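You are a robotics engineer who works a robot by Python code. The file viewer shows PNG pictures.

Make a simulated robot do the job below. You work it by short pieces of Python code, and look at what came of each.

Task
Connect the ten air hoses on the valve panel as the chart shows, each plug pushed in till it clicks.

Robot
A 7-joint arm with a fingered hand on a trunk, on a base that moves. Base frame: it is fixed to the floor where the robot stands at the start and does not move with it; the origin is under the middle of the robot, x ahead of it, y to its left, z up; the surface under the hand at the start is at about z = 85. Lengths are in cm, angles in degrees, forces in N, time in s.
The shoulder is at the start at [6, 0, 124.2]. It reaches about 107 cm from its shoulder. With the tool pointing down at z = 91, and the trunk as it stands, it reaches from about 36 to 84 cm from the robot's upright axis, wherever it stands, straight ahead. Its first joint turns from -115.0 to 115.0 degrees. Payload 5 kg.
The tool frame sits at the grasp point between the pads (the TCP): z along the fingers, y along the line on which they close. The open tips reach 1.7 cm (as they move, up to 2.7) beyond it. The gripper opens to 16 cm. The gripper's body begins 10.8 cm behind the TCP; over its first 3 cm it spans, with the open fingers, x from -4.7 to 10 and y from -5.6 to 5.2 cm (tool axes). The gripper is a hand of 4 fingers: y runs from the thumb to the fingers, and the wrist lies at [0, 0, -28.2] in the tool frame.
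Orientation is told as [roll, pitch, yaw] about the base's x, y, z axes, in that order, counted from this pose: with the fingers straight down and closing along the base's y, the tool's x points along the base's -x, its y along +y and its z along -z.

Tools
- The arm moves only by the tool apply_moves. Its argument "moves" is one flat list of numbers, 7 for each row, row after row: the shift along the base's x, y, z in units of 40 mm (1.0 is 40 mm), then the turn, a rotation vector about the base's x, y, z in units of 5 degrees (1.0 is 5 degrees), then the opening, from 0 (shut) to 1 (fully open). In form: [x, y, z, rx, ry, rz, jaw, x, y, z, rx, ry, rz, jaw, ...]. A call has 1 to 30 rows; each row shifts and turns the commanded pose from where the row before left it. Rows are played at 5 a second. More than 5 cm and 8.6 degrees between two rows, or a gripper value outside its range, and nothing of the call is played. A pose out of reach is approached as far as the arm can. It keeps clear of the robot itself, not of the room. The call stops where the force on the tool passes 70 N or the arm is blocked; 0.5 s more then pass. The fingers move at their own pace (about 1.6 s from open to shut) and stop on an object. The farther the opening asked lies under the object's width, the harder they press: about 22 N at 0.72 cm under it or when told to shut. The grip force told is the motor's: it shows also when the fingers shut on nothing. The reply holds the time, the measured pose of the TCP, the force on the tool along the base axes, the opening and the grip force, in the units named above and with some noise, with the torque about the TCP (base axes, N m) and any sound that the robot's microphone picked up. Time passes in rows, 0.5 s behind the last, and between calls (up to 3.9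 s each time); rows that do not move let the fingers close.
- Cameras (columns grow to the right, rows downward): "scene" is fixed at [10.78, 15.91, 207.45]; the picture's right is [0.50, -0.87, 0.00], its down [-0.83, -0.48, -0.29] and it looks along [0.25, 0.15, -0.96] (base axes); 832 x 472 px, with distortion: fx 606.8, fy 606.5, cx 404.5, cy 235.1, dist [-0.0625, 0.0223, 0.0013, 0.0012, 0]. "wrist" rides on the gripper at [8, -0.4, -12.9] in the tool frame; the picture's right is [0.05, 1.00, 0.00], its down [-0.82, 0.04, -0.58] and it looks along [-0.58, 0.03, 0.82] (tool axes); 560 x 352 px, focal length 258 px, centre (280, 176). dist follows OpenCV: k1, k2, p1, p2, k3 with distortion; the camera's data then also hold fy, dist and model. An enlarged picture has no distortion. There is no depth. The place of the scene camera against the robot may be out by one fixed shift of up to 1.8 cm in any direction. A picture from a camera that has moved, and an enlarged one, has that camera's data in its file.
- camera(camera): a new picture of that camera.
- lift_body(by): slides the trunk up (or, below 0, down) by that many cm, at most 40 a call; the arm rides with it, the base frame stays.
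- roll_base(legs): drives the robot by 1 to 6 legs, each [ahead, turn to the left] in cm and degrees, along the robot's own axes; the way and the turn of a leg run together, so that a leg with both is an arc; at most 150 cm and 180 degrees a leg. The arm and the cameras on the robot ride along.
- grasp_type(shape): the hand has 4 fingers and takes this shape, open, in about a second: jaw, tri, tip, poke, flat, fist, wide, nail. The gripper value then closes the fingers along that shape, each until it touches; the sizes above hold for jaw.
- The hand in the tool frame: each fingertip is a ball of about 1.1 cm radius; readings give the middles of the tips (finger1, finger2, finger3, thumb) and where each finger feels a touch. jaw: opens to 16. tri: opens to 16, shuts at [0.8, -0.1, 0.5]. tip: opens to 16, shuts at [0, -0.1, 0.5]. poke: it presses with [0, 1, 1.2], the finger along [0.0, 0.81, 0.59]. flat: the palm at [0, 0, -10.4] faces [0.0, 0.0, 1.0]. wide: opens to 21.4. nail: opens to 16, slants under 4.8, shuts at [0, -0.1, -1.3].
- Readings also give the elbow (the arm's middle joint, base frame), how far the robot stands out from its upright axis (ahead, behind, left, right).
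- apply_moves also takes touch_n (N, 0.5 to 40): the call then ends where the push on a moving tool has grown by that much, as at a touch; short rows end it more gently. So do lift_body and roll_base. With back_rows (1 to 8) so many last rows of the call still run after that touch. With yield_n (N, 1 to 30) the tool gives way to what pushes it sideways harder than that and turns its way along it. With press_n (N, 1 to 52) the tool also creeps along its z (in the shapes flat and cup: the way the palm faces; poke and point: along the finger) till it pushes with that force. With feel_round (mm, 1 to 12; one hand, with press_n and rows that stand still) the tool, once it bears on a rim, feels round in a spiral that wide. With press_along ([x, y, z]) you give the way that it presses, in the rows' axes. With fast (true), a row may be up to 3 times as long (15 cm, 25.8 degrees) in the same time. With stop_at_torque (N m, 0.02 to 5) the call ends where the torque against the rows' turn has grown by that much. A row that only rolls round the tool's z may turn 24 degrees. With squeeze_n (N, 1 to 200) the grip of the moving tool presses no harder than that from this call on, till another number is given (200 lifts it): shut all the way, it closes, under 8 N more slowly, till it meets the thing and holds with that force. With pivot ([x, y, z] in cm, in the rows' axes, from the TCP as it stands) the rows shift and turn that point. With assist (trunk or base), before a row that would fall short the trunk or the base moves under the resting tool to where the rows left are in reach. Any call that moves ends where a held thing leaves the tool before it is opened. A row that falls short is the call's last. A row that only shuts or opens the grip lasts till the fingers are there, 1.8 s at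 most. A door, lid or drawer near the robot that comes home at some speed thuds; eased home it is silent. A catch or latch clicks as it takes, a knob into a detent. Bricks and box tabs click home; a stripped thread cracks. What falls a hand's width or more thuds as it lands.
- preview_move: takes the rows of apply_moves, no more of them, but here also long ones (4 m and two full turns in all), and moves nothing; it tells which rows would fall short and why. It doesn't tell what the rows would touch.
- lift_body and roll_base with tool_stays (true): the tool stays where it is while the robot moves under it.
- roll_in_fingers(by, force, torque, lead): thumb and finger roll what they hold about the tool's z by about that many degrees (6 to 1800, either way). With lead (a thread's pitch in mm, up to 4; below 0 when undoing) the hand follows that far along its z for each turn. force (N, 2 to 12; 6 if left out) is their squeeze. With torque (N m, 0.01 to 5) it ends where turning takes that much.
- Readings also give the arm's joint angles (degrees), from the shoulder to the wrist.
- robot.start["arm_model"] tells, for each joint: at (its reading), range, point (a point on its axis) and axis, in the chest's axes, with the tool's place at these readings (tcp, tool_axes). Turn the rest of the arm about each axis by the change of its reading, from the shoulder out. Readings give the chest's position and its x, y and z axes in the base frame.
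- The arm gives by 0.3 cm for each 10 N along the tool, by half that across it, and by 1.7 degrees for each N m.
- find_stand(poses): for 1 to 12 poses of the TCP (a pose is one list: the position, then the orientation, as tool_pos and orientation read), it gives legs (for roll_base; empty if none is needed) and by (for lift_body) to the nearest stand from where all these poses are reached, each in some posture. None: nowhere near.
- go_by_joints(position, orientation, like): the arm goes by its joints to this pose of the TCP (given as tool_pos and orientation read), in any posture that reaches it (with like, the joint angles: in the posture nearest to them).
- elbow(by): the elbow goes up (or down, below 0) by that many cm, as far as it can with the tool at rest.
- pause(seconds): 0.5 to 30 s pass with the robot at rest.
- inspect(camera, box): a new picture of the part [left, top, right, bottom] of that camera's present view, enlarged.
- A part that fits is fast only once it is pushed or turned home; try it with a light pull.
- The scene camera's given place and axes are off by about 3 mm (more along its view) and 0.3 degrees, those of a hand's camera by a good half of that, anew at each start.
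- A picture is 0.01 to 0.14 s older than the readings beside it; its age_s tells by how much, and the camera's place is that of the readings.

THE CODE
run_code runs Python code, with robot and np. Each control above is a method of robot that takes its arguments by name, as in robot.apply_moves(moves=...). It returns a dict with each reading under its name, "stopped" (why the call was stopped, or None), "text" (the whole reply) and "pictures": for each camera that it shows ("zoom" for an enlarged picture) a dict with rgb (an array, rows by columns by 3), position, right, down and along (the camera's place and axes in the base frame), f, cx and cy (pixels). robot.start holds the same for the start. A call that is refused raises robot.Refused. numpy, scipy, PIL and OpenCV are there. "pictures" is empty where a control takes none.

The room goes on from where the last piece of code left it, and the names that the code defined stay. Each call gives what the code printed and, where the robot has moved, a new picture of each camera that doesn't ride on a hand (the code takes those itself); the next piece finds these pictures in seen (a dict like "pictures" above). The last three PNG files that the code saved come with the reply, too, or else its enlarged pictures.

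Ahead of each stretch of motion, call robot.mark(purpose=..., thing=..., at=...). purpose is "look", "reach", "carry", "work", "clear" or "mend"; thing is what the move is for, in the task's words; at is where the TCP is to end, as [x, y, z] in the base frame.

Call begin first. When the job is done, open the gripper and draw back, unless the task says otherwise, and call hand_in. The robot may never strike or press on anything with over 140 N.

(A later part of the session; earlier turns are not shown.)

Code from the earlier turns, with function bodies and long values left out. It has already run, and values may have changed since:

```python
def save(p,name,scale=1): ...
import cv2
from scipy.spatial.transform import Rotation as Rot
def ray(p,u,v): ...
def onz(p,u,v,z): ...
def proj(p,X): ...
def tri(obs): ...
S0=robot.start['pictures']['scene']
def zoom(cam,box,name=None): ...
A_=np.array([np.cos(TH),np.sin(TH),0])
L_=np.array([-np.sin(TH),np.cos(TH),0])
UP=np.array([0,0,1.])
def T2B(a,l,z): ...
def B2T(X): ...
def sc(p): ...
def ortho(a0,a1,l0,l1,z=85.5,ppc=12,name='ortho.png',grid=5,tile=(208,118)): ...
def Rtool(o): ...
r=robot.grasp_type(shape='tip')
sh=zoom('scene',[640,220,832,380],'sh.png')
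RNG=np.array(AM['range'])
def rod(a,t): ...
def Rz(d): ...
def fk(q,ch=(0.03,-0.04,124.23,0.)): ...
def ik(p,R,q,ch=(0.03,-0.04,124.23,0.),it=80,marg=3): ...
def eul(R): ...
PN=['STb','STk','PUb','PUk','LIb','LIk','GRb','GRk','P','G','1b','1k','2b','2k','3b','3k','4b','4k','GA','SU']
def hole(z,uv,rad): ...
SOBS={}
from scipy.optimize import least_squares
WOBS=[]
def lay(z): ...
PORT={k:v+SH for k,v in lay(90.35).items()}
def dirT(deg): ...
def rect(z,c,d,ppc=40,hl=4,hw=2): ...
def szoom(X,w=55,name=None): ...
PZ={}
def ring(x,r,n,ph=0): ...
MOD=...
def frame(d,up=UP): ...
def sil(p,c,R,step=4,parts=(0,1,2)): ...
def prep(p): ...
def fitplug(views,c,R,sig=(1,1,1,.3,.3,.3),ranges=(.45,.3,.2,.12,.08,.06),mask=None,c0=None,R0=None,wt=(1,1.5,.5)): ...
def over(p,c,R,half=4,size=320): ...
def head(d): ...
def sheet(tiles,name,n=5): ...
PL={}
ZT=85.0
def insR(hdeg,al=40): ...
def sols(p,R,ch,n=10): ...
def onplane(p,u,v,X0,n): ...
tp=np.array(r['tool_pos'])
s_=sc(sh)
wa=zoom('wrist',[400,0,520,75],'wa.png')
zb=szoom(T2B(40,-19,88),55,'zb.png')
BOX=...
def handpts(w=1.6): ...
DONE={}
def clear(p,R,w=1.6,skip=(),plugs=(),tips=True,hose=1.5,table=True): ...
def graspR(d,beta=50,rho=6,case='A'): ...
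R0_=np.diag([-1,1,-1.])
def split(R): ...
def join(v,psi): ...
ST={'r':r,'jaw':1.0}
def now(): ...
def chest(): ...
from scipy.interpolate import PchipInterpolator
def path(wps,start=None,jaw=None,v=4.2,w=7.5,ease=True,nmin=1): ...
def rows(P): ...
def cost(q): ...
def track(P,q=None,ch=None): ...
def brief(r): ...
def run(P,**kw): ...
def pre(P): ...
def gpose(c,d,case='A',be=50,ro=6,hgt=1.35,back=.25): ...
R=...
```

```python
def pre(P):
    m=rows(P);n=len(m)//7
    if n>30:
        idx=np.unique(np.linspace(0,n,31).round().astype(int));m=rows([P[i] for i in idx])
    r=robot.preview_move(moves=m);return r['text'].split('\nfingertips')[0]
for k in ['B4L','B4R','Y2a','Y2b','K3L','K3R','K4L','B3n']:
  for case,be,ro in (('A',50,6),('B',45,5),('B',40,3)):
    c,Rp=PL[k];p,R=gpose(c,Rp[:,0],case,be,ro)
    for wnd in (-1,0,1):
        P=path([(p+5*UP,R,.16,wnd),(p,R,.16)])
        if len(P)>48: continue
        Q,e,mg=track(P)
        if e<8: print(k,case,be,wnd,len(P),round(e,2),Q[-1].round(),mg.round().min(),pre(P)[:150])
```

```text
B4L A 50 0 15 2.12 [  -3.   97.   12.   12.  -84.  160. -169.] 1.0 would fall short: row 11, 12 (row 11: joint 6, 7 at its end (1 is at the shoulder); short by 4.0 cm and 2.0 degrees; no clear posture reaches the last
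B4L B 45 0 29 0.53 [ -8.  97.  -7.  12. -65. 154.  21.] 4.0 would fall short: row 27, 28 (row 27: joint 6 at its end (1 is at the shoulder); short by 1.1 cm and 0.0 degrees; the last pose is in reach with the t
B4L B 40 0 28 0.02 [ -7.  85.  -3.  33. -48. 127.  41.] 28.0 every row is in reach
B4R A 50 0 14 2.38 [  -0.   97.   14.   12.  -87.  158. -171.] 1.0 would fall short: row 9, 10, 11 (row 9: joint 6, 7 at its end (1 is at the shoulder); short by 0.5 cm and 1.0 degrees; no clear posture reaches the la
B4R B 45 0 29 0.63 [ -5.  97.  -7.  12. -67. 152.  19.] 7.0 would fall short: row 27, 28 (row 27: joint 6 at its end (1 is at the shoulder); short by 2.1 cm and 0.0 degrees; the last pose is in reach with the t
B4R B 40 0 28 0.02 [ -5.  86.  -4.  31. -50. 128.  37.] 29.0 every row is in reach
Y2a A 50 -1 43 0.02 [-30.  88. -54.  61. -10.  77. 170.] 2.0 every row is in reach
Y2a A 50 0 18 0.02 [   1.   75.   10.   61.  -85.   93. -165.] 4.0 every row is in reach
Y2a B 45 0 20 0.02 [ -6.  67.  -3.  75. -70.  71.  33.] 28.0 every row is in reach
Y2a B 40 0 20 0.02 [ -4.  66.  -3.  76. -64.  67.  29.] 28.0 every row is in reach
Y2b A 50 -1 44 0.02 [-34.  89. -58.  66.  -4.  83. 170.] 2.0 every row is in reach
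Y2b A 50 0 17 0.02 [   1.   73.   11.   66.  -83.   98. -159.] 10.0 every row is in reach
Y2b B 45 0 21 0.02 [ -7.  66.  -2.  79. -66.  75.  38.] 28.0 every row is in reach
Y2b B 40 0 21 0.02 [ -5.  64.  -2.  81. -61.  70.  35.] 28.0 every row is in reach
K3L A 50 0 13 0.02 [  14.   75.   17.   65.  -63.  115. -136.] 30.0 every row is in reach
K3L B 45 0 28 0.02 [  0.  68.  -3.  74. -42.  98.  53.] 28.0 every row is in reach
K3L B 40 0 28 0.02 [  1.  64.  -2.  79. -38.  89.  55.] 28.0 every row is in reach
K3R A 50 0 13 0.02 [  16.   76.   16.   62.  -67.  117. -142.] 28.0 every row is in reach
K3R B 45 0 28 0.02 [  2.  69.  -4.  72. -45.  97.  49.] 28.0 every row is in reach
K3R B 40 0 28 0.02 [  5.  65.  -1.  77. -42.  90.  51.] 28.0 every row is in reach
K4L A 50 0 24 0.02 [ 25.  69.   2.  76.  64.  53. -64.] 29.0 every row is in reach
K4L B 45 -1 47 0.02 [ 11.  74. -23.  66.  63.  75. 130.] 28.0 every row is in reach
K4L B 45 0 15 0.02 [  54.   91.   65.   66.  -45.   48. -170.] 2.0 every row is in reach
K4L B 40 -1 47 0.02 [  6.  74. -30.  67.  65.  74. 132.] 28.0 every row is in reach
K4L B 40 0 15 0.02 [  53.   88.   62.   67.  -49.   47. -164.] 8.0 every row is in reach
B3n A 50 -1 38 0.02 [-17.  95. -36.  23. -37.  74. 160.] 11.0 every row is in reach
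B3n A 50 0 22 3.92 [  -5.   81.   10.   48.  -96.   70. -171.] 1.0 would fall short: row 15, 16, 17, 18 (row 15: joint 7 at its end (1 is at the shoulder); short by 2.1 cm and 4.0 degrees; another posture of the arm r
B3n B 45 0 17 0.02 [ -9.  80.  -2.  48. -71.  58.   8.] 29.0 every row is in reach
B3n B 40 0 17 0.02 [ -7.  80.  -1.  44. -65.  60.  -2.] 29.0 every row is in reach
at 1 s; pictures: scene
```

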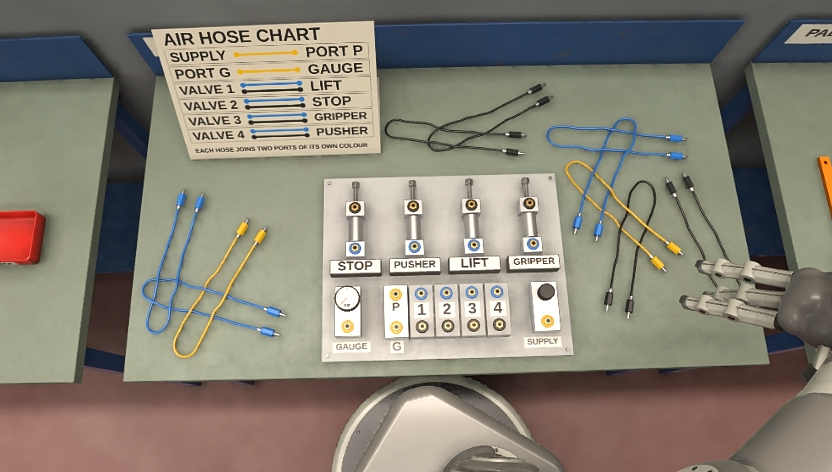

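```python
c,Rp=PL['B4L'];p,R=gpose(c,Rp[:,0],'B',40,3.5)
P=path([(p+3.5*UP,R,.17)])
print(pre(P),min(clear(a,b,16*j)[0][0] for a,b,j in P))
robot.mark(purpose='reach',thing='blue hose plug',at=p.tolist())
r=run(P);print(r['fingertips'])
def wcam(name=None,s=2):
    w=robot.camera(camera='wrist')['pictures']['wrist']
    if name: save(w,name,s)
    return w
def wzoom(X,half=70,name=None,w=None):
    w=wcam() if w is None else w;u,v=proj(w,X);h=half*352/560
    u=np.clip(u,half,560-half);v=np.clip(v,h,352-h)
    return zoom('wrist',[u-half,v-h,u+half,v+h],name)
w=wcam('w.png');z=wzoom(c,90,w=w)
c2,R2,q=fitplug([z,PZ['B4L'][0]],c,Rp,sig=(1,1,1,1e-3,1e-3,.3));print(B2T(c2),B2T(c),head(R2[:,0]),q)
c3,R3,q=fitplug([z],c2,R2,sig=(1,1,1,1e-3,1e-3,.3));print(B2T(c3),head(R3[:,0]),q)
sheet([over(z,c2,R2,4,400),over(z,c3,R3,4,400)],'t.png')
```

```text
every row is in reach 3.1
t 6.4 T [ 56.51 -29.62  90.18] o [4.4, -39.8, -171.9] F [-0.1, 0.3, -0.7] M [0.01, 0.01, -0.01] w 2.91 g 3.7 q [ -7  81  -2  36 -50 128  41] stop: None
   | joints allow a turn about the tool's z of: [180.0, -220.0]
[[2.96, 12.39, -1.38], [-0.03, 2.13, 0.58], [-3.03, 12.41, -1.34], [0.01, -2.81, 0.34]]
[ 55.87 -29.52  85.  ] [ 55.65 -29.3   85.7 ] 159.95367019051594 0.5916230366492147
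[ 56.32 -29.4   84.65] 162.91166158622264 0.3411764705882353
at 6 s; pictures: scene, w.png, t.png
```

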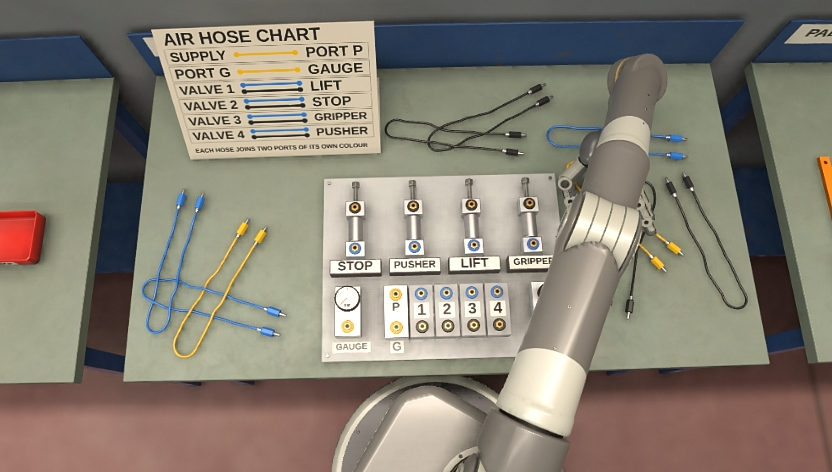

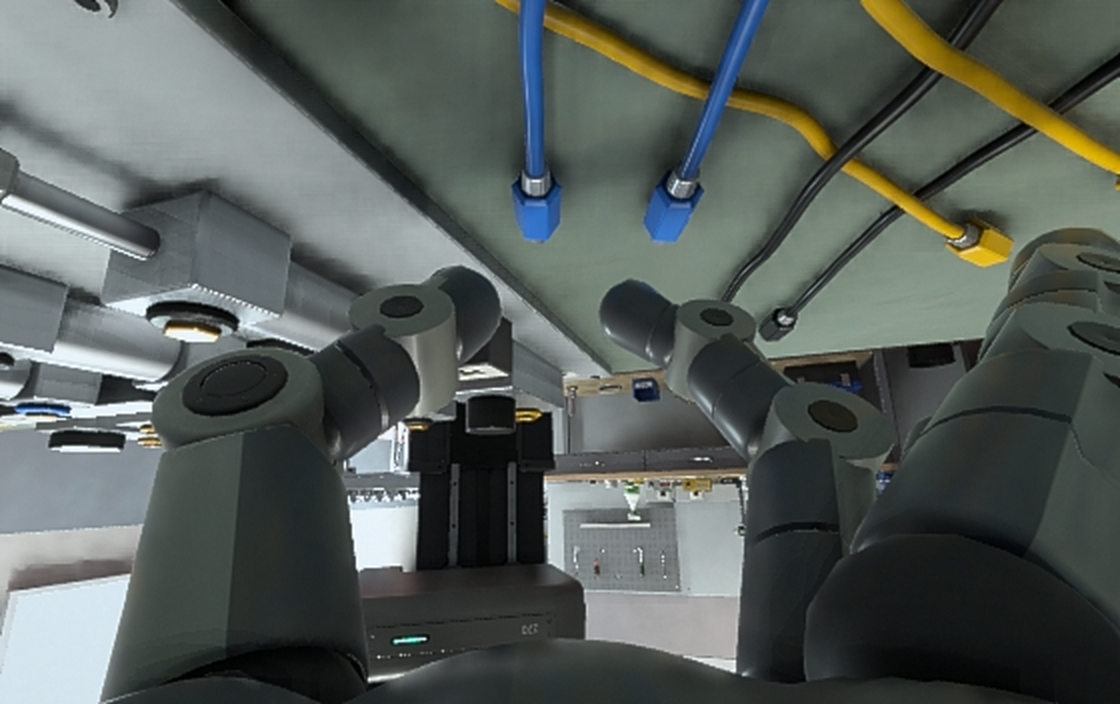

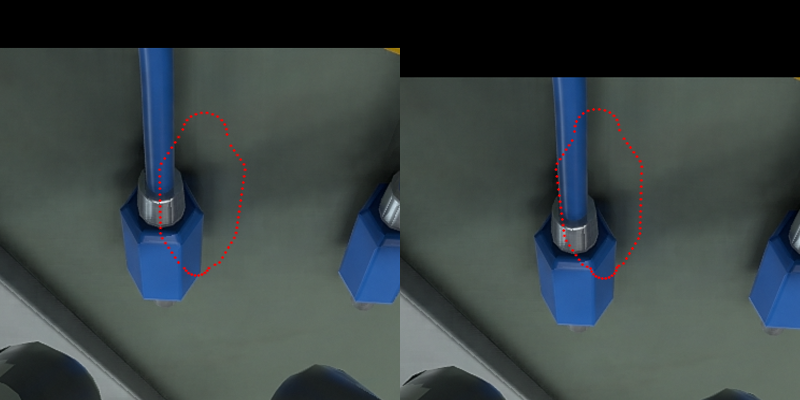

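```python
W1=w;print(W1['position'],B2T(W1['position']))
p,R=now();print(R.T@(W1['position']-p), R.T@W1['along'],R.T@W1['right'])
for k in ['B4L','B4R','Y2b','K3R']: print(k,proj(W1,PL[k][0])*2)
print('GRk',proj(W1,PORT['GRk'])*2,'GRb',proj(W1,PORT['GRb'])*2)
def snap(p,c,uv,z=None):
    """move c so that it shows at uv, at the same depth"""
    o,d=ray(p,*uv);return o+d*((c-o)@p['along'])/(d@p['along'])
tiles=[];F1={}
for k,uv in dict(B4L=(538,208),B4R=(672,211),Y2b=(987,243),K3R=(776,324)).items():
    c0=snap(W1,PL[k][0],np.array(uv)/2);zz=wzoom(c0,60,w=W1)
    c2,R2,q=fitplug([zz],c0,PL[k][1],sig=(1,1,1,1e-3,1e-3,.02));F1[k]=(zz,c2,R2);print(k,B2T(c2),B2T(c2-PL[k][0]),head(R2[:,0]),q);tiles.append(over(zz,c2,R2,2.5,300))
sheet(tiles,'t.png');zg=wzoom(PORT['GRk'],60,'zg.png',W1)
```

```text
[77.69  7.54 94.9 ] [ 70.3  -33.92  94.9 ]
[  8.02  -0.49 -12.9 ] [-0.58  0.03  0.82] [ 0.05  1.   -0.  ]
B4L [555.85 202.88]
B4R [691.3  205.86]
Y2b [993.82 243.37]
K3R [786.45 325.53]
GRk [206.96 341.18] GRb [379.68 387.9 ]
B4L [ 55.32 -28.51  85.38] [-0.33  0.79 -0.32] 160.72413621158066 0.8552631578947368
B4R [ 54.01 -32.96  85.65] [ 0.15  0.62 -0.05] 161.45702219325153 0.7317073170731707
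Y2b [ 46.1  -44.75  85.41] [-0.36  0.38 -0.29] -140.39838369773238 0.7916666666666666
K3R [ 37.04 -37.65  85.43] [-0.45  0.43 -0.27] 166.08819453319467 0.7647058823529411
at 6 s; pictures: t.png, zg.png
```

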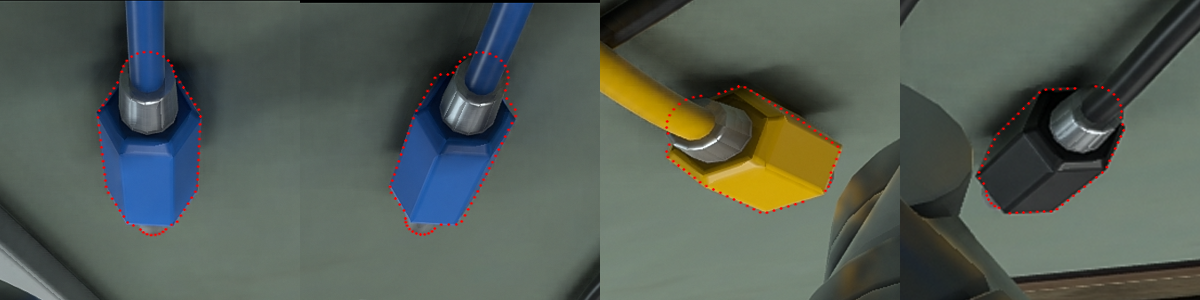

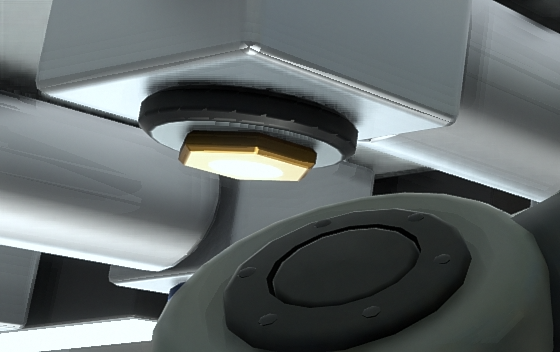

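```python
RAW=lambda p:{**p,'position':np.array(S0['position'])}
# observations: name -> scene (pic,uv); wrist list (pic,name,uv)
SO={k:(RAW(o[0]),np.array(o[1:])) for k,o in SOBS.items()}
for k in PL: SO[k]=(RAW(PZ[k][0]),proj(PZ[k][0],PL[k][0]))
WO=[(z,k,uv) for z,k,uv in WOBS]
p0w=[('K3L',),]
for k,(zz,c2,R2) in F1.items(): WO.append((zz,k,proj(zz,c2)))
WO.append((zg,'GRk',np.array([246.,165.])))
def axes(p): return np.c_[p['right'],p['down'],p['along']]
def adj(p,dp,dr):
    M=axes(p);u_,_,v_=np.linalg.svd(M);M=u_@v_;M2=M@Rot.from_rotvec(dr).as_matrix()
    q={k:v for k,v in p.items()};q.update(position=np.array(p['position'])+M@dp,right=M2[:,0],down=M2[:,1],along=M2[:,2]);return q
def bundle(WO,extra=None):
    def pts(x):
        return {k:onz(adj(p,x[0:3],x[3:6]),*uv,x[12] if k in PN else x[13]) for k,(p,uv) in SO.items()}
    def res(x):
        X=pts(x);o=[]
        for z,k,uv in WO:
            dist=np.linalg.norm(X[k]-z['position']);o+=list((proj(adj(z,x[6:9],x[9:12]),X[k])-uv)/z['f']*dist/(.04+dist*.001))
        o+=list(x[:3]/1.2)+list(x[3:6]/.005)+list(x[6:9]/.12)+list(x[9:12]/.0025)+[(x[13]-85.7)/.4]
        if extra: o+=extra(x,X)
        return np.array(o)
    s=least_squares(res,np.r_[np.zeros(12),90,85.7],loss='soft_l1');return s,pts(s.x)
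s,X=bundle(WO);print(s.x[:3],np.degrees(s.x[3:6]),s.x[6:9],np.degrees(s.x[9:12]),s.x[12:]);print(s.fun.round(1))
print('spacing',np.linalg.norm(X['P']-X['4b'])/4,np.linalg.norm(X['STb']-X['GRb'])/3)
for k in ['B4L','GRb','GRk','GA']: print(k,B2T(X[k]))
for t in r['fingertips']: print(proj(W1,p+R@np.array(t))*2,2*W1['f']*1.1/((p+R@np.array(t)-W1['position'])@W1['along']))
zt=wzoom(p,60,'zt.png',W1);im=zt['rgb'].copy()
for t in r['fingertips']:
    Xt=p+R@np.array(t);cv2.circle(im,tuple(proj(zt,Xt).astype(int)),int(zt['f']*1.1/((Xt-zt['position'])@zt['along'])),(255,0,0),1)
save(im,'zt.png',2)
```

```text
[-0.3   0.9  -0.44] [-0.11 -0.22 -0.12] [ 0.16 -0.05 -0.11] [ 0.06 -0.01 -0.02] [89.83 85.56]
[ 0.   0.2 -0.   0.3 -0.1  0.1  0.5 -0.2 -0.1 -0.8 -0.  -0.5  0.6 -0.6  0.4 -0.1  0.2  0.3 -0.7  0.7 -0.3  0.1 -0.2  0.8 -0.4 -0.4 -0.8 -0.4  1.4 -0.4 -0.9
  0.4 -0.  -0.2 -0.4]
spacing 5.025597504046888 12.055566983857466
B4L [ 55.77 -28.87  85.56]
GRb [ 50.18 -18.16  89.83]
GRk [ 58.9  -18.12  89.83]
GA [34.18 19.45 89.83]
[1067.23  272.31] 44.441639245283035
[630.17 315.98] 36.028343538881614
[948.78 443.75] 34.90937169076672
[466.41 311.59] 36.931204884348034
at 6 s; pictures: zt.png
```

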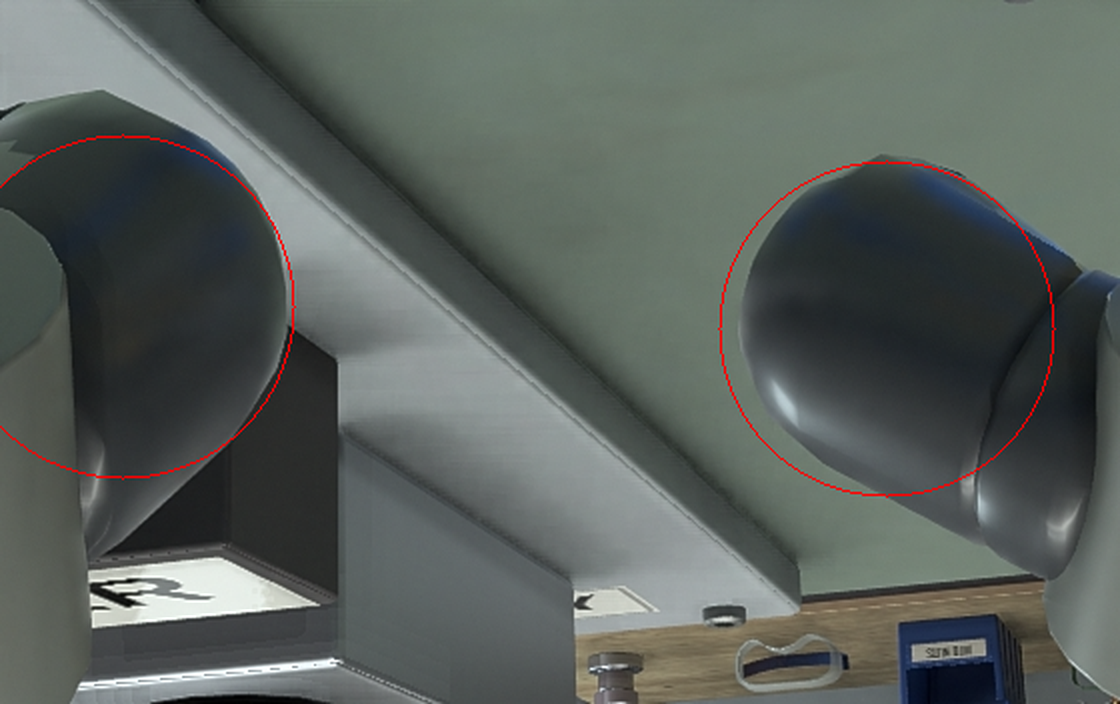

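```python
CAL=s.x.copy()
def sc(p): return adj({k:v for k,v in {**p,'position':np.array(S0['position'])}.items()},CAL[0:3],CAL[3:6]) if not p.get('_c') else p
def sc(p):
    if p.get('_c'): return p
    q=adj(p,CAL[0:3],CAL[3:6]);q['_c']=1;return q
def wc(p):
    if p.get('_c'): return p
    q=adj(p,CAL[6:9],CAL[9:12]);q['_c']=1;return q
PORT={k:X[k] for k in PN};PL={k:(X[k],PL[k][1]) for k in PL};ZT=CAL[13]-.7
BOX=[(a0+.1,a1+.1,l0+.45,l1+.45,z-.27) for a0,a1,l0,l1,z in BOX]
def gpose(c,d,case='A',be=50,ro=6,hgt=1.3,back=.25):
    R=graspR(d,be,ro,case);p=np.array(c,float)-back*d;p[2]=ZT+hgt;return p-R@np.array([0,-.28,.46]),R
c,Rp=PL['B4L'];p,R=gpose(c,Rp[:,0],'B',40,3.5)
robot.mark(purpose='reach',thing='blue hose plug',at=p.tolist())
P=path([(p+2*UP,R,.165),(p+.5*UP,R,.165)],v=1.2,ease=False);r=run(P)
def tipz(r):
    p,R=np.array(r['tool_pos']),Rtool(r['orientation']);return np.array([(p+R@np.array(t))[2] for t in r['fingertips']])
print(tipz(r))
r=robot.apply_moves(moves=[0,0,-.1/4,0,0,0,.165]*10,touch_n=2);ST['r']=r;brief(r);print(tipz(r),r['fingertips'])
w=wcam('w.png');zt=wzoom(now()[0],70,'zt.png',w)
```

```text
t 7.5 T [ 56.19 -29.14  87.12] o [4.4, -39.9, -171.2] F [0.0, 0.5, 0.5] M [0.01, -0.03, 0.01] w 2.75 g 0.0 q [ -7  84  -2  35 -48 125  43] stop: None
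   | touch: [-, -, -, [0.79, -2.87, 1.93]]
   | joints allow a turn about the tool's z of: [140.0, -220.0]
[86.82 86.83 90.79 86.72]
t 8.6 T [ 56.23 -29.13  87.16] o [4.3, -39.7, -171.0] F [0.1, -0.2, 1.6] M [0.06, 0.03, 0.0] w 2.51 g 0.1 q [ -7  84  -2  36 -48 125  43] stop: stopped in row 3: the force on the tool changed by as much as was asked; the commanded pose now lies on the row's line, as far along as the tool got
   | touch: [-, -, -, [0.87, -2.9, 1.9]]
   | joints allow a turn about the tool's z of: [180.0, -220.0]
   | stopped in row 3: the force on the tool changed by as much as was asked; the commanded pose now lies on the row's line, as far along as the tool got
[86.86 86.86 90.81 86.76] [[3.08, 12.29, -1.25], [-0.02, 2.37, 0.58], [-3.11, 12.28, -1.24], [-0.04, -2.6, 0.36]]
at 9 s; pictures: scene, w.png, zt.png
```

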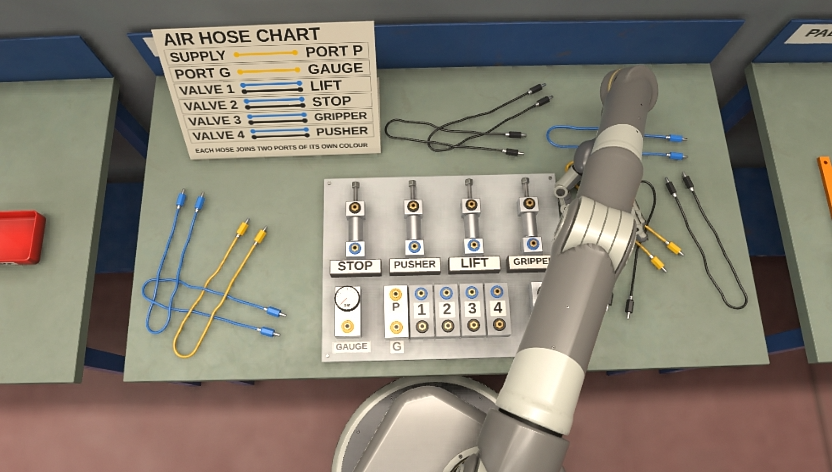

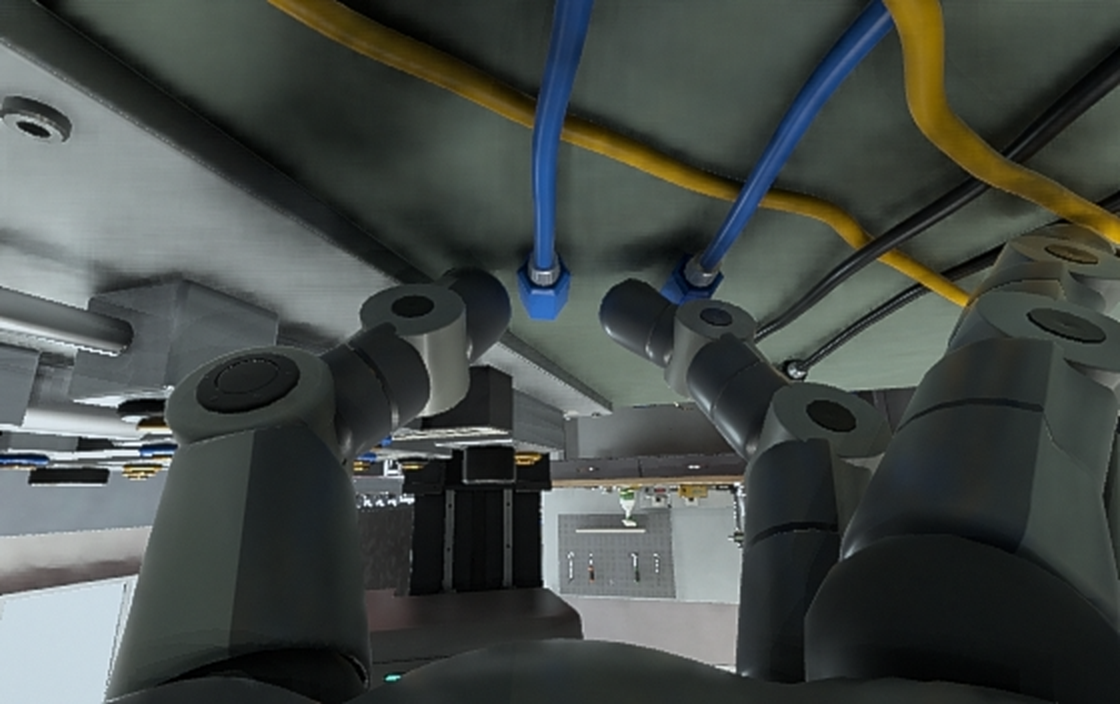

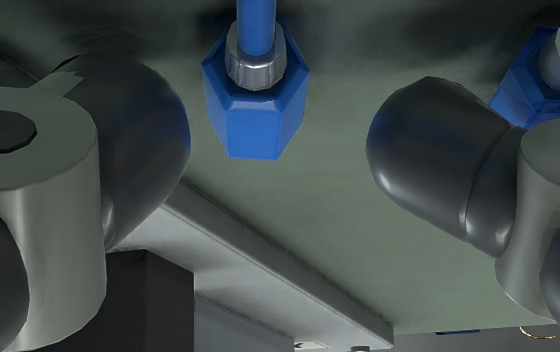

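```python
robot.mark(purpose='reach',thing='blue hose plug',at=now()[0].tolist())
r=robot.apply_moves(moves=[0,0,0,0,0,0,.165]*2+[0,0,0,0,0,0,0]*4,press_n=4,press_along=[0,0,-1],squeeze_n=12);ST['r']=r;ST['jaw']=0;brief(r);print(tipz(r),r['fingertips'])
w=wcam('w.png');zt=wzoom(now()[0],50,None,w);save(zt,'zt.png',2)
```

```text
t 12.0 T [ 56.14 -29.42  86.89] o [5.3, -39.5, -171.8] F [0.0, -2.2, 4.2] M [-0.33, -0.15, -0.03] w 0.02 g 11.6 q [ -8  84  -2  35 -48 125  44] stop: None
   | mean force: [-0.17, 0.06, 3.15]
   | touch: [[3.66, 10.49, 0.6], [0.04, 0.49, 1.11], -, [0.17, -0.49, 0.67]]
   | joints allow a turn about the tool's z of: [140.0, -220.0]
[85.86 86.5  89.2  86.59] [[2.94, 10.54, -0.12], [-0.01, 0.8, 0.59], [-2.96, 9.67, 0.34], [-0.03, -1.14, 0.31]]
at 12 s; pictures: scene, w.png, zt.png
```

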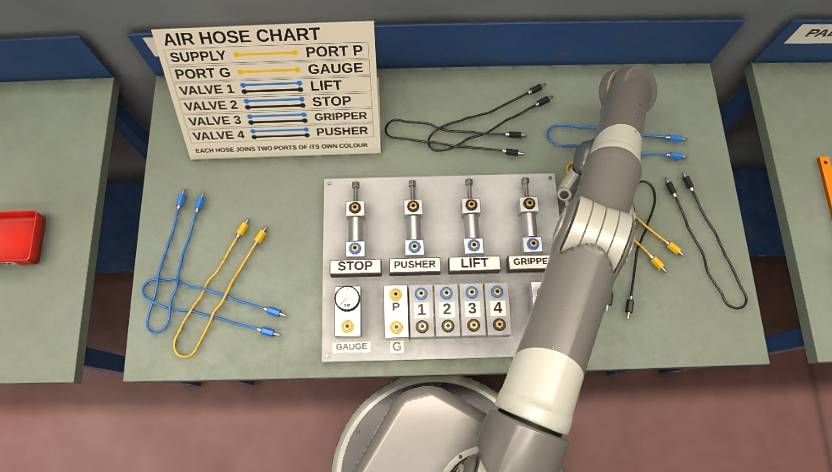

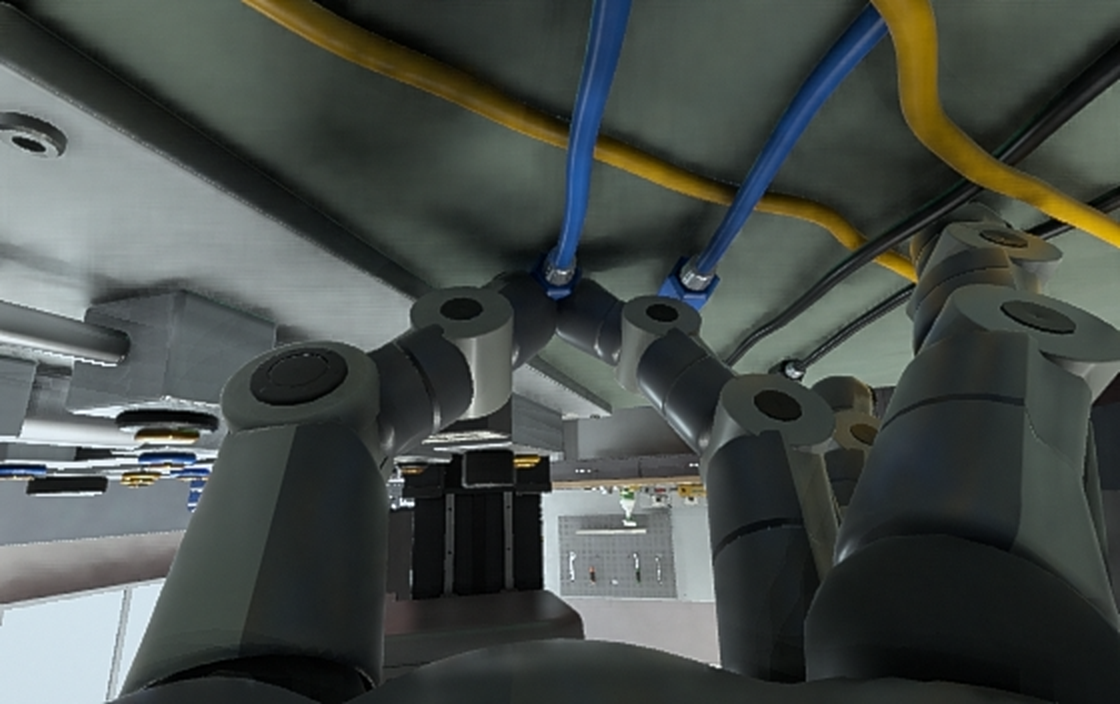

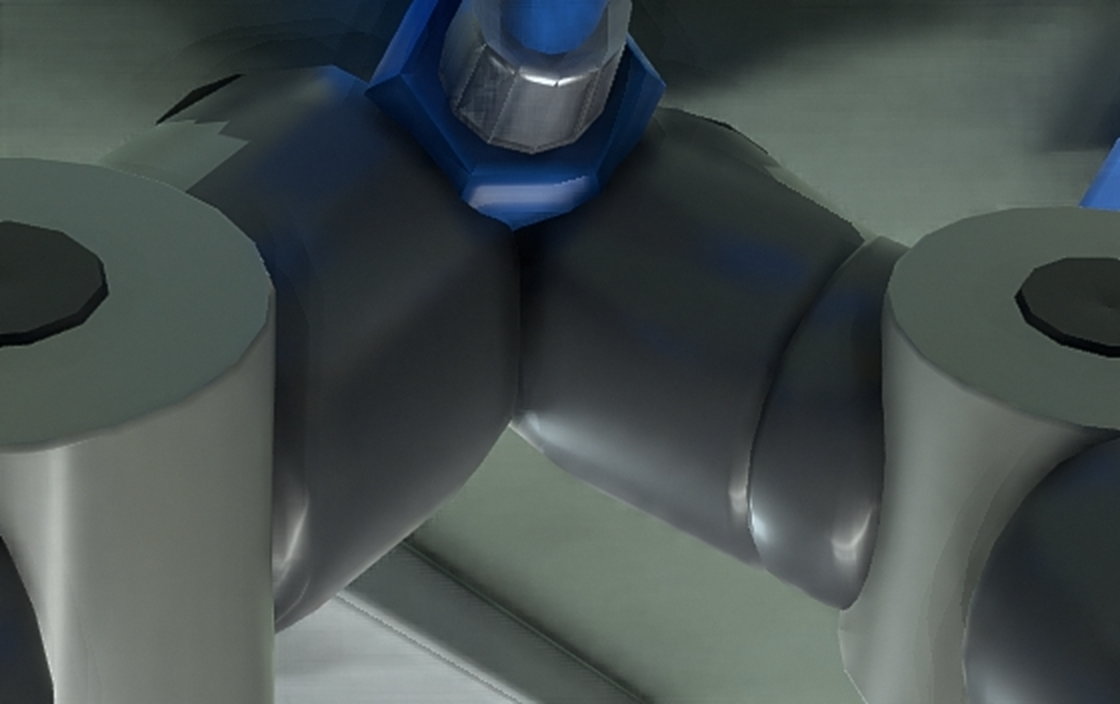

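```python
p,R=now();zz=wc(wzoom(p+R@np.array([.6,0,1]),60,None,w))
c,Rp=PL['B4L'];im=zz['rgb'].copy();im=cv2.resize(im,None,fx=2,fy=2,interpolation=cv2.INTER_CUBIC)
im=(255*(im/255.)**.6).astype(np.uint8)
for t in r['fingertips']:
    Xt=p+R@np.array(t);cv2.circle(im,tuple((2*proj(zz,Xt)).astype(int)),int(2*zz['f']*1.1/((Xt-zz['position'])@zz['along'])),(255,0,0),1)
for m in MOD[:1]:
    for q in proj(zz,c+m@Rp.T): cv2.circle(im,tuple((2*q).astype(int)),2,(255,255,0),-1)
for t in ([0.04, 0.49, 1.11],[0.17, -0.49, 0.67]): cv2.circle(im,tuple((2*proj(zz,p+R@np.array(t))).astype(int)),4,(0,255,0),-1)
save(im,'zt.png');print(R.T@(c-p),R.T@Rp[:,0])
szoom(c,55,'zs.png')
```

```text
[ 0.42 -0.48  1.34] [-0.77 -0.    0.64]
at 12 s; pictures: zt.png, zs.png
```

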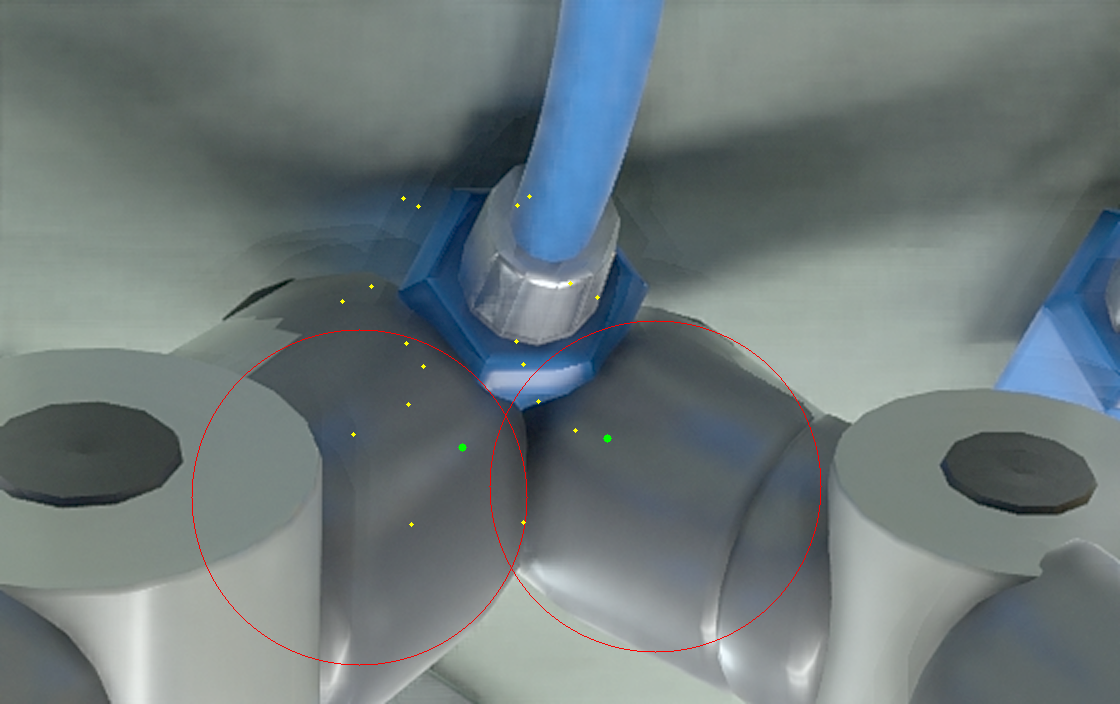

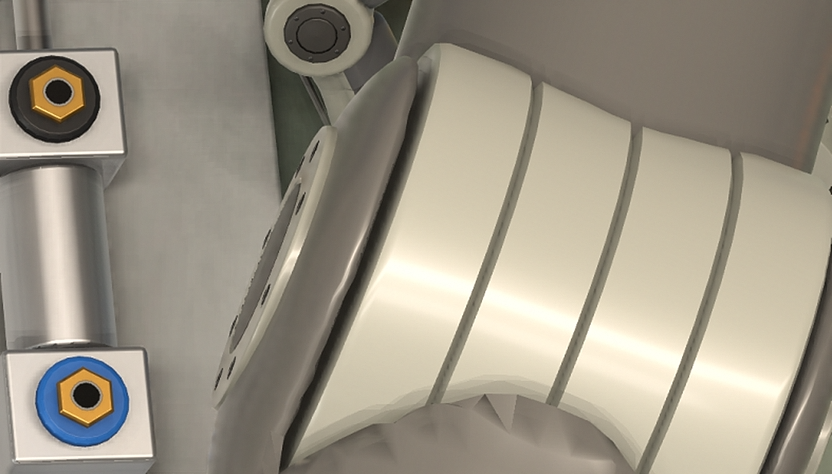

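```python
p,R=now();robot.mark(purpose='mend',thing='blue hose plug',at=(p+7.5*UP).tolist())
P=path([(p+.6*UP,R,.12),(p+7.5*UP,R,.3)],v=1.5);r=run(P);print(r['fingertips'])
r=robot.grasp_type(shape='nail');ST['r']=r;ST['jaw']=1;brief(r);print(r['fingertips'])
r=robot.apply_moves(moves=[0,0,0,0,0,0,.17]);ST['r']=r;ST['jaw']=.17;brief(r);print(r['fingertips'])
def showtips(name='zt.png',half=70,extra=(),gam=.7,ctr=(0,0,0)):
    r=ST['r'];p,R=now();zz=wc(wzoom(p+R@np.array(ctr),half));im=cv2.resize(zz['rgb'],None,fx=2,fy=2,interpolation=cv2.INTER_CUBIC);im=(255*(im/255.)**gam).astype(np.uint8)
    for t in r['fingertips']:
        Xt=p+R@np.array(t);cv2.circle(im,tuple((2*proj(zz,Xt)).astype(int)),int(2*zz['f']*1.1/((Xt-zz['position'])@zz['along'])),(255,0,0),1)
    for t in extra: cv2.circle(im,tuple((2*proj(zz,p+R@np.array(t))).astype(int)),4,(0,255,0),-1)
    save(im,name);return zz
zz=showtips(half=90);w=wcam('w.png')
```

```text
t 13.9 T [ 56.24 -29.3   94.36] o [4.7, -39.7, -171.4] F [0.0, -0.1, -0.7] M [-0.02, -0.01, 0.02] w 4.77 g 0.1 q [ -8  75  -3  42 -49 128  41] stop: None
   | joints allow a turn about the tool's z of: [180.0, -220.0]
[[3.0, 12.34, -1.44], [-0.01, 3.38, 0.64], [-2.98, 12.46, -1.56], [-0.05, -3.68, 0.32]]
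t 14.8 T [ 56.22 -29.29  94.35] o [4.7, -39.7, -171.4] F [0.1, -0.3, 0.2] M [-0.04, -0.03, -0.01] w 15.99 g 0.1 q [ -8  75  -3  42 -49 128  41] stop: None
[[3.0, 12.34, -1.44], [-0.02, 8.93, 0.72], [-2.98, 12.46, -1.56], [-0.07, -8.96, 0.58]]
t 17.3 T [ 56.23 -29.3   94.34] o [4.7, -39.7, -171.4] F [0.3, 0.0, 0.1] M [-0.02, 0.03, 0.01] w 2.94 g 0.1 q [ -8  75  -3  42 -49 128  41] stop: None
   | mean force: [-0.02, 0.1, 0.06]
   | joints allow a turn about the tool's z of: [180.0, -220.0]
[[3.0, 12.34, -1.44], [-0.01, 2.36, -1.06], [-2.98, 12.46, -1.56], [-0.02, -2.89, -1.38]]
at 17 s; pictures: scene, zt.png, w.png
```

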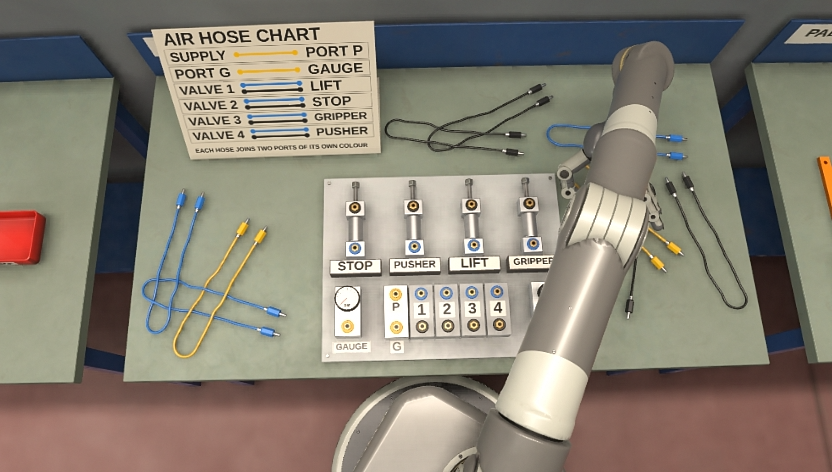

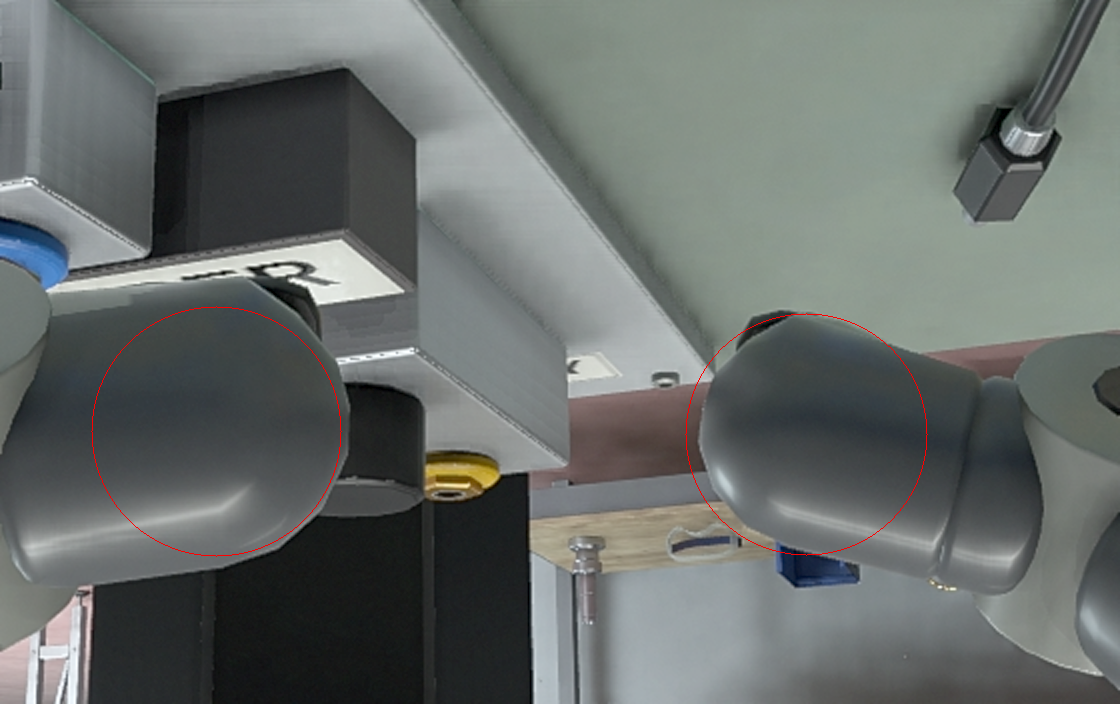

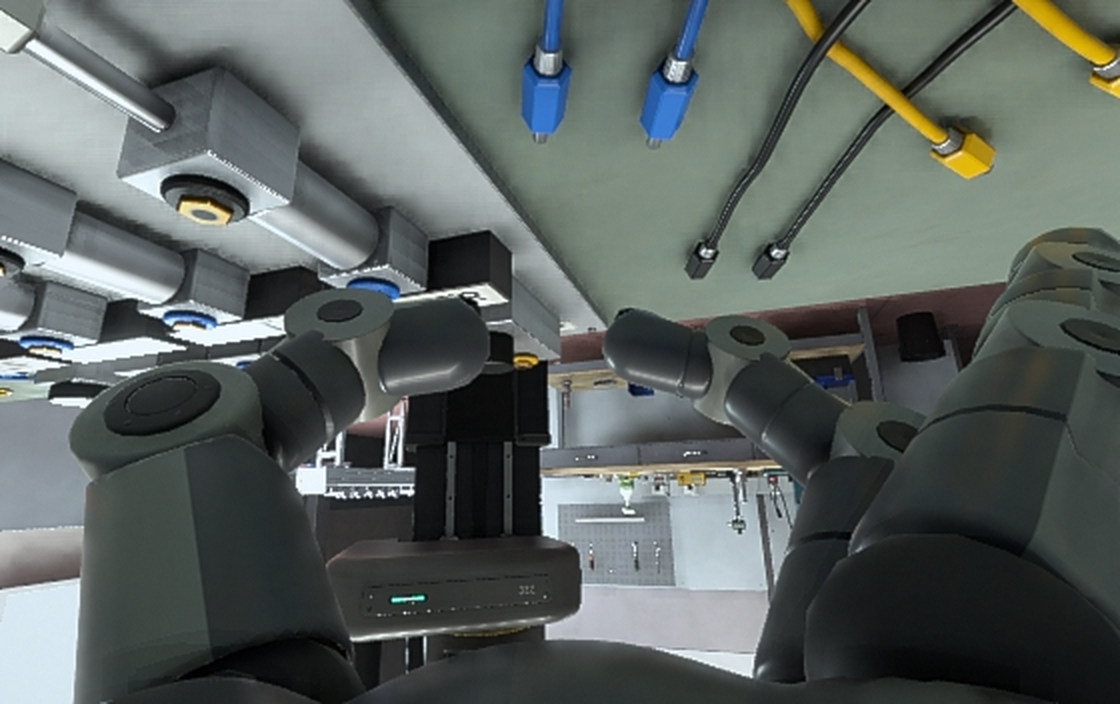

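```python
W2=w;tiles=[];F2={}
for k,uv in dict(B4L=(546,98),B4R=(668,103),Y2b=(964,154),K3R=(770,261),K3L=(701,260)).items():
    zz=wzoom(snap(W2,PL[k][0],np.array(uv)/2),50,w=W2);zc=wc(zz)
    c0=onz(wc(W2),*(np.array(uv)/2),ZT+.7)
    c2,R2,q=fitplug([zc],c0,PL[k][1],sig=(1,1,1e-3,1e-3,1e-3,.1));F2[k]=(zz,c2,R2,proj(zc,c2));print(k,B2T(c2),'along,side,up',PL[k][1].T@(c2-PL[k][0]),head(R2[:,0]),q);tiles.append(over(zc,c2,R2,2.5,250))
sheet(tiles,'t.png');zg2=wzoom(PORT['GRk'],47,'zg.png',W2);print(proj(wc(zg2),PORT['GRk']))
zs2=wzoom(PORT['SU'],47,'zs.png',W2);print(proj(wc(zs2),PORT['SU']))
```

```text
B4L [ 55.65 -29.04  85.55] along,side,up [ 0.05  0.2  -0.  ] 156.52891781833196 0.9333333333333333
B4R [ 53.84 -33.12  85.56] along,side,up [0.15 0.   0.  ] 160.81718772398554 0.9191919191919192
Y2b [ 46.45 -44.87  85.56] along,side,up [ 0.18 -0.    0.  ] -139.47479416570184 0.7349397590361446
K3R [ 37.57 -37.88  85.55] along,side,up [-0.03  0.14  0.  ] 166.902677024976 0.5443037974683544
K3L [ 39.23 -33.74  85.55] along,side,up [-0.03  0.09 -0.  ] 163.8328647250019 0.6216216216216216
[275.65 187.33]
[278.19 181.55]
at 17 s; pictures: t.png, zg.png, zs.png
```

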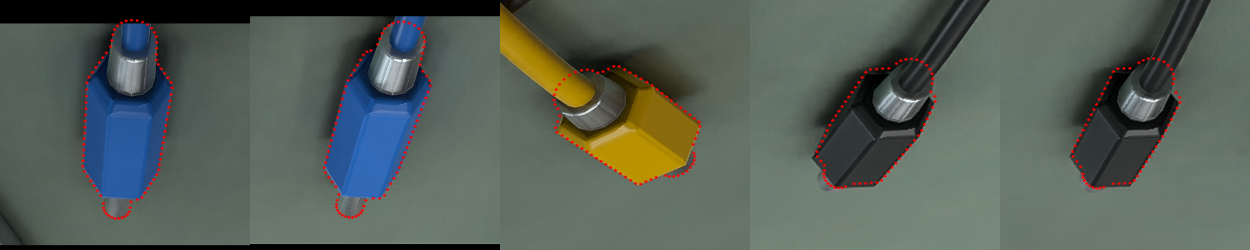

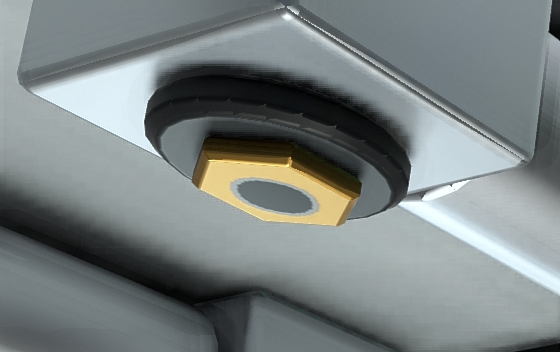

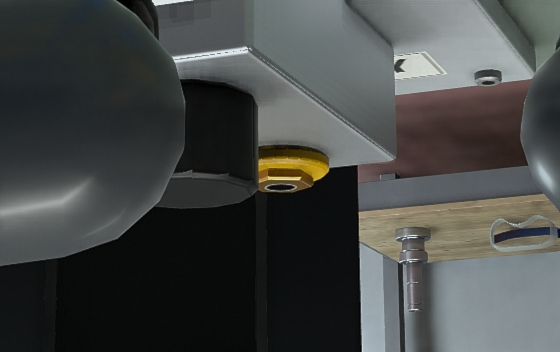

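```python
WO+=[(zg2,'GRk',np.array([274.5,196.])),(zs2,'SU',np.array([282.5,186.5]))]+[(F2[k][0],k,F2[k][3]) for k in ('B4R','Y2b')]
s,X=bundle(WO,lambda x,X:[(x[13]-85.6)/.1]);print(s.x[:3],np.degrees(s.x[3:6]),s.x[6:9],np.degrees(s.x[9:12]),s.x[12:]);print(s.fun.round(1))
CAL=s.x.copy();PORT={k:X[k] for k in PN};PL={k:(X[k],PL[k][1]) for k in PL};ZT=CAL[13]-.7
c,Rp,q=fitplug([wc(F2['B4L'][0])],F2['B4L'][1],F2['B4L'][2],sig=(1,1,1e-3,1e-3,1e-3,.1));PL['B4L']=(c,Rp);print(B2T(c),head(Rp[:,0]))
p,R=gpose(c,Rp[:,0],'B',41,2,hgt=1.6,back=0)
robot.mark(purpose='mend',thing='blue hose plug',at=p.tolist())
r=robot.grasp_type(shape='tip');ST['r']=r;ST['jaw']=1
P=path([(p+5*UP,R,.16)],nmin=7);r=run(P)
P=path([(p+.3*UP,R,.16)],v=1.3);r=run(P);print(tipz(r))
r=robot.apply_moves(moves=[0,0,0,0,0,0,.16]*4,press_n=8,press_along=[0,0,-1]);ST['r']=r;brief(r);print(tipz(r),r['fingertips'])
zz=showtips(half=90,ctr=(0,0,.5))
```

```text
[-0.39  0.89 -0.82] [-0.13 -0.22 -0.19] [ 0.15 -0.04 -0.18] [ 0.08  0.02 -0.02] [89.89 85.58]
[-0.4  0.3 -0.1  0.2  0.1  0.   0.4  0.1 -0.  -0.5  0.3 -0.5  0.6 -0.1  0.4  0.4  0.5  0.8 -0.5  1.2 -0.3  1.1  0.3 -0.6 -1.2 -0.7  0.6 -1.3 -1.  -0.5 -0.3
  0.7 -0.7 -0.5 -0.8 -0.7  1.2 -0.3 -1.5  0.6  0.2 -0.2 -0.3 -0.2]
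[ 55.68 -29.05  85.55] 156.5827052893711
t 20.1 T [ 55.75 -29.39  91.73] o [2.7, -41.1, -173.7] F [-0.4, 0.5, -0.4] M [0.03, 0.0, -0.01] w 5.85 g 0.1 q [ -6  79  -3  38 -48 131  40] stop: None
   | joints allow a turn about the tool's z of: [180.0, -220.0]
t 21.6 T [ 55.91 -29.49  87.09] o [2.7, -41.1, -173.7] F [-0.4, -0.2, 1.0] M [-0.02, 0.0, 0.02] w 2.68 g 0.2 q [ -6  86  -3  32 -48 130  40] stop: None
   | joints allow a turn about the tool's z of: [140.0, -220.0]
[86.7  86.72 90.61 86.68]
t 22.6 T [ 55.9  -29.17  86.94] o [2.2, -41.1, -173.6] F [-0.9, 0.7, 7.9] M [0.21, 0.11, 0.02] w 2.53 g 0.1 q [ -6  87  -3  30 -48 131  40] stop: None
   | mean force: [-1.0, 0.51, 4.76]
   | touch: [-, -, -, [0.67, -2.82, 1.85]]
   | joints allow a turn about the tool's z of: [140.0, -220.0]
[86.47 86.55 90.38 86.57] [[3.01, 12.47, -1.52], [0.0, 2.21, 0.6], [-3.02, 12.39, -1.46], [0.01, -2.47, 0.39]]
at 23 s; pictures: scene, zt.png
```

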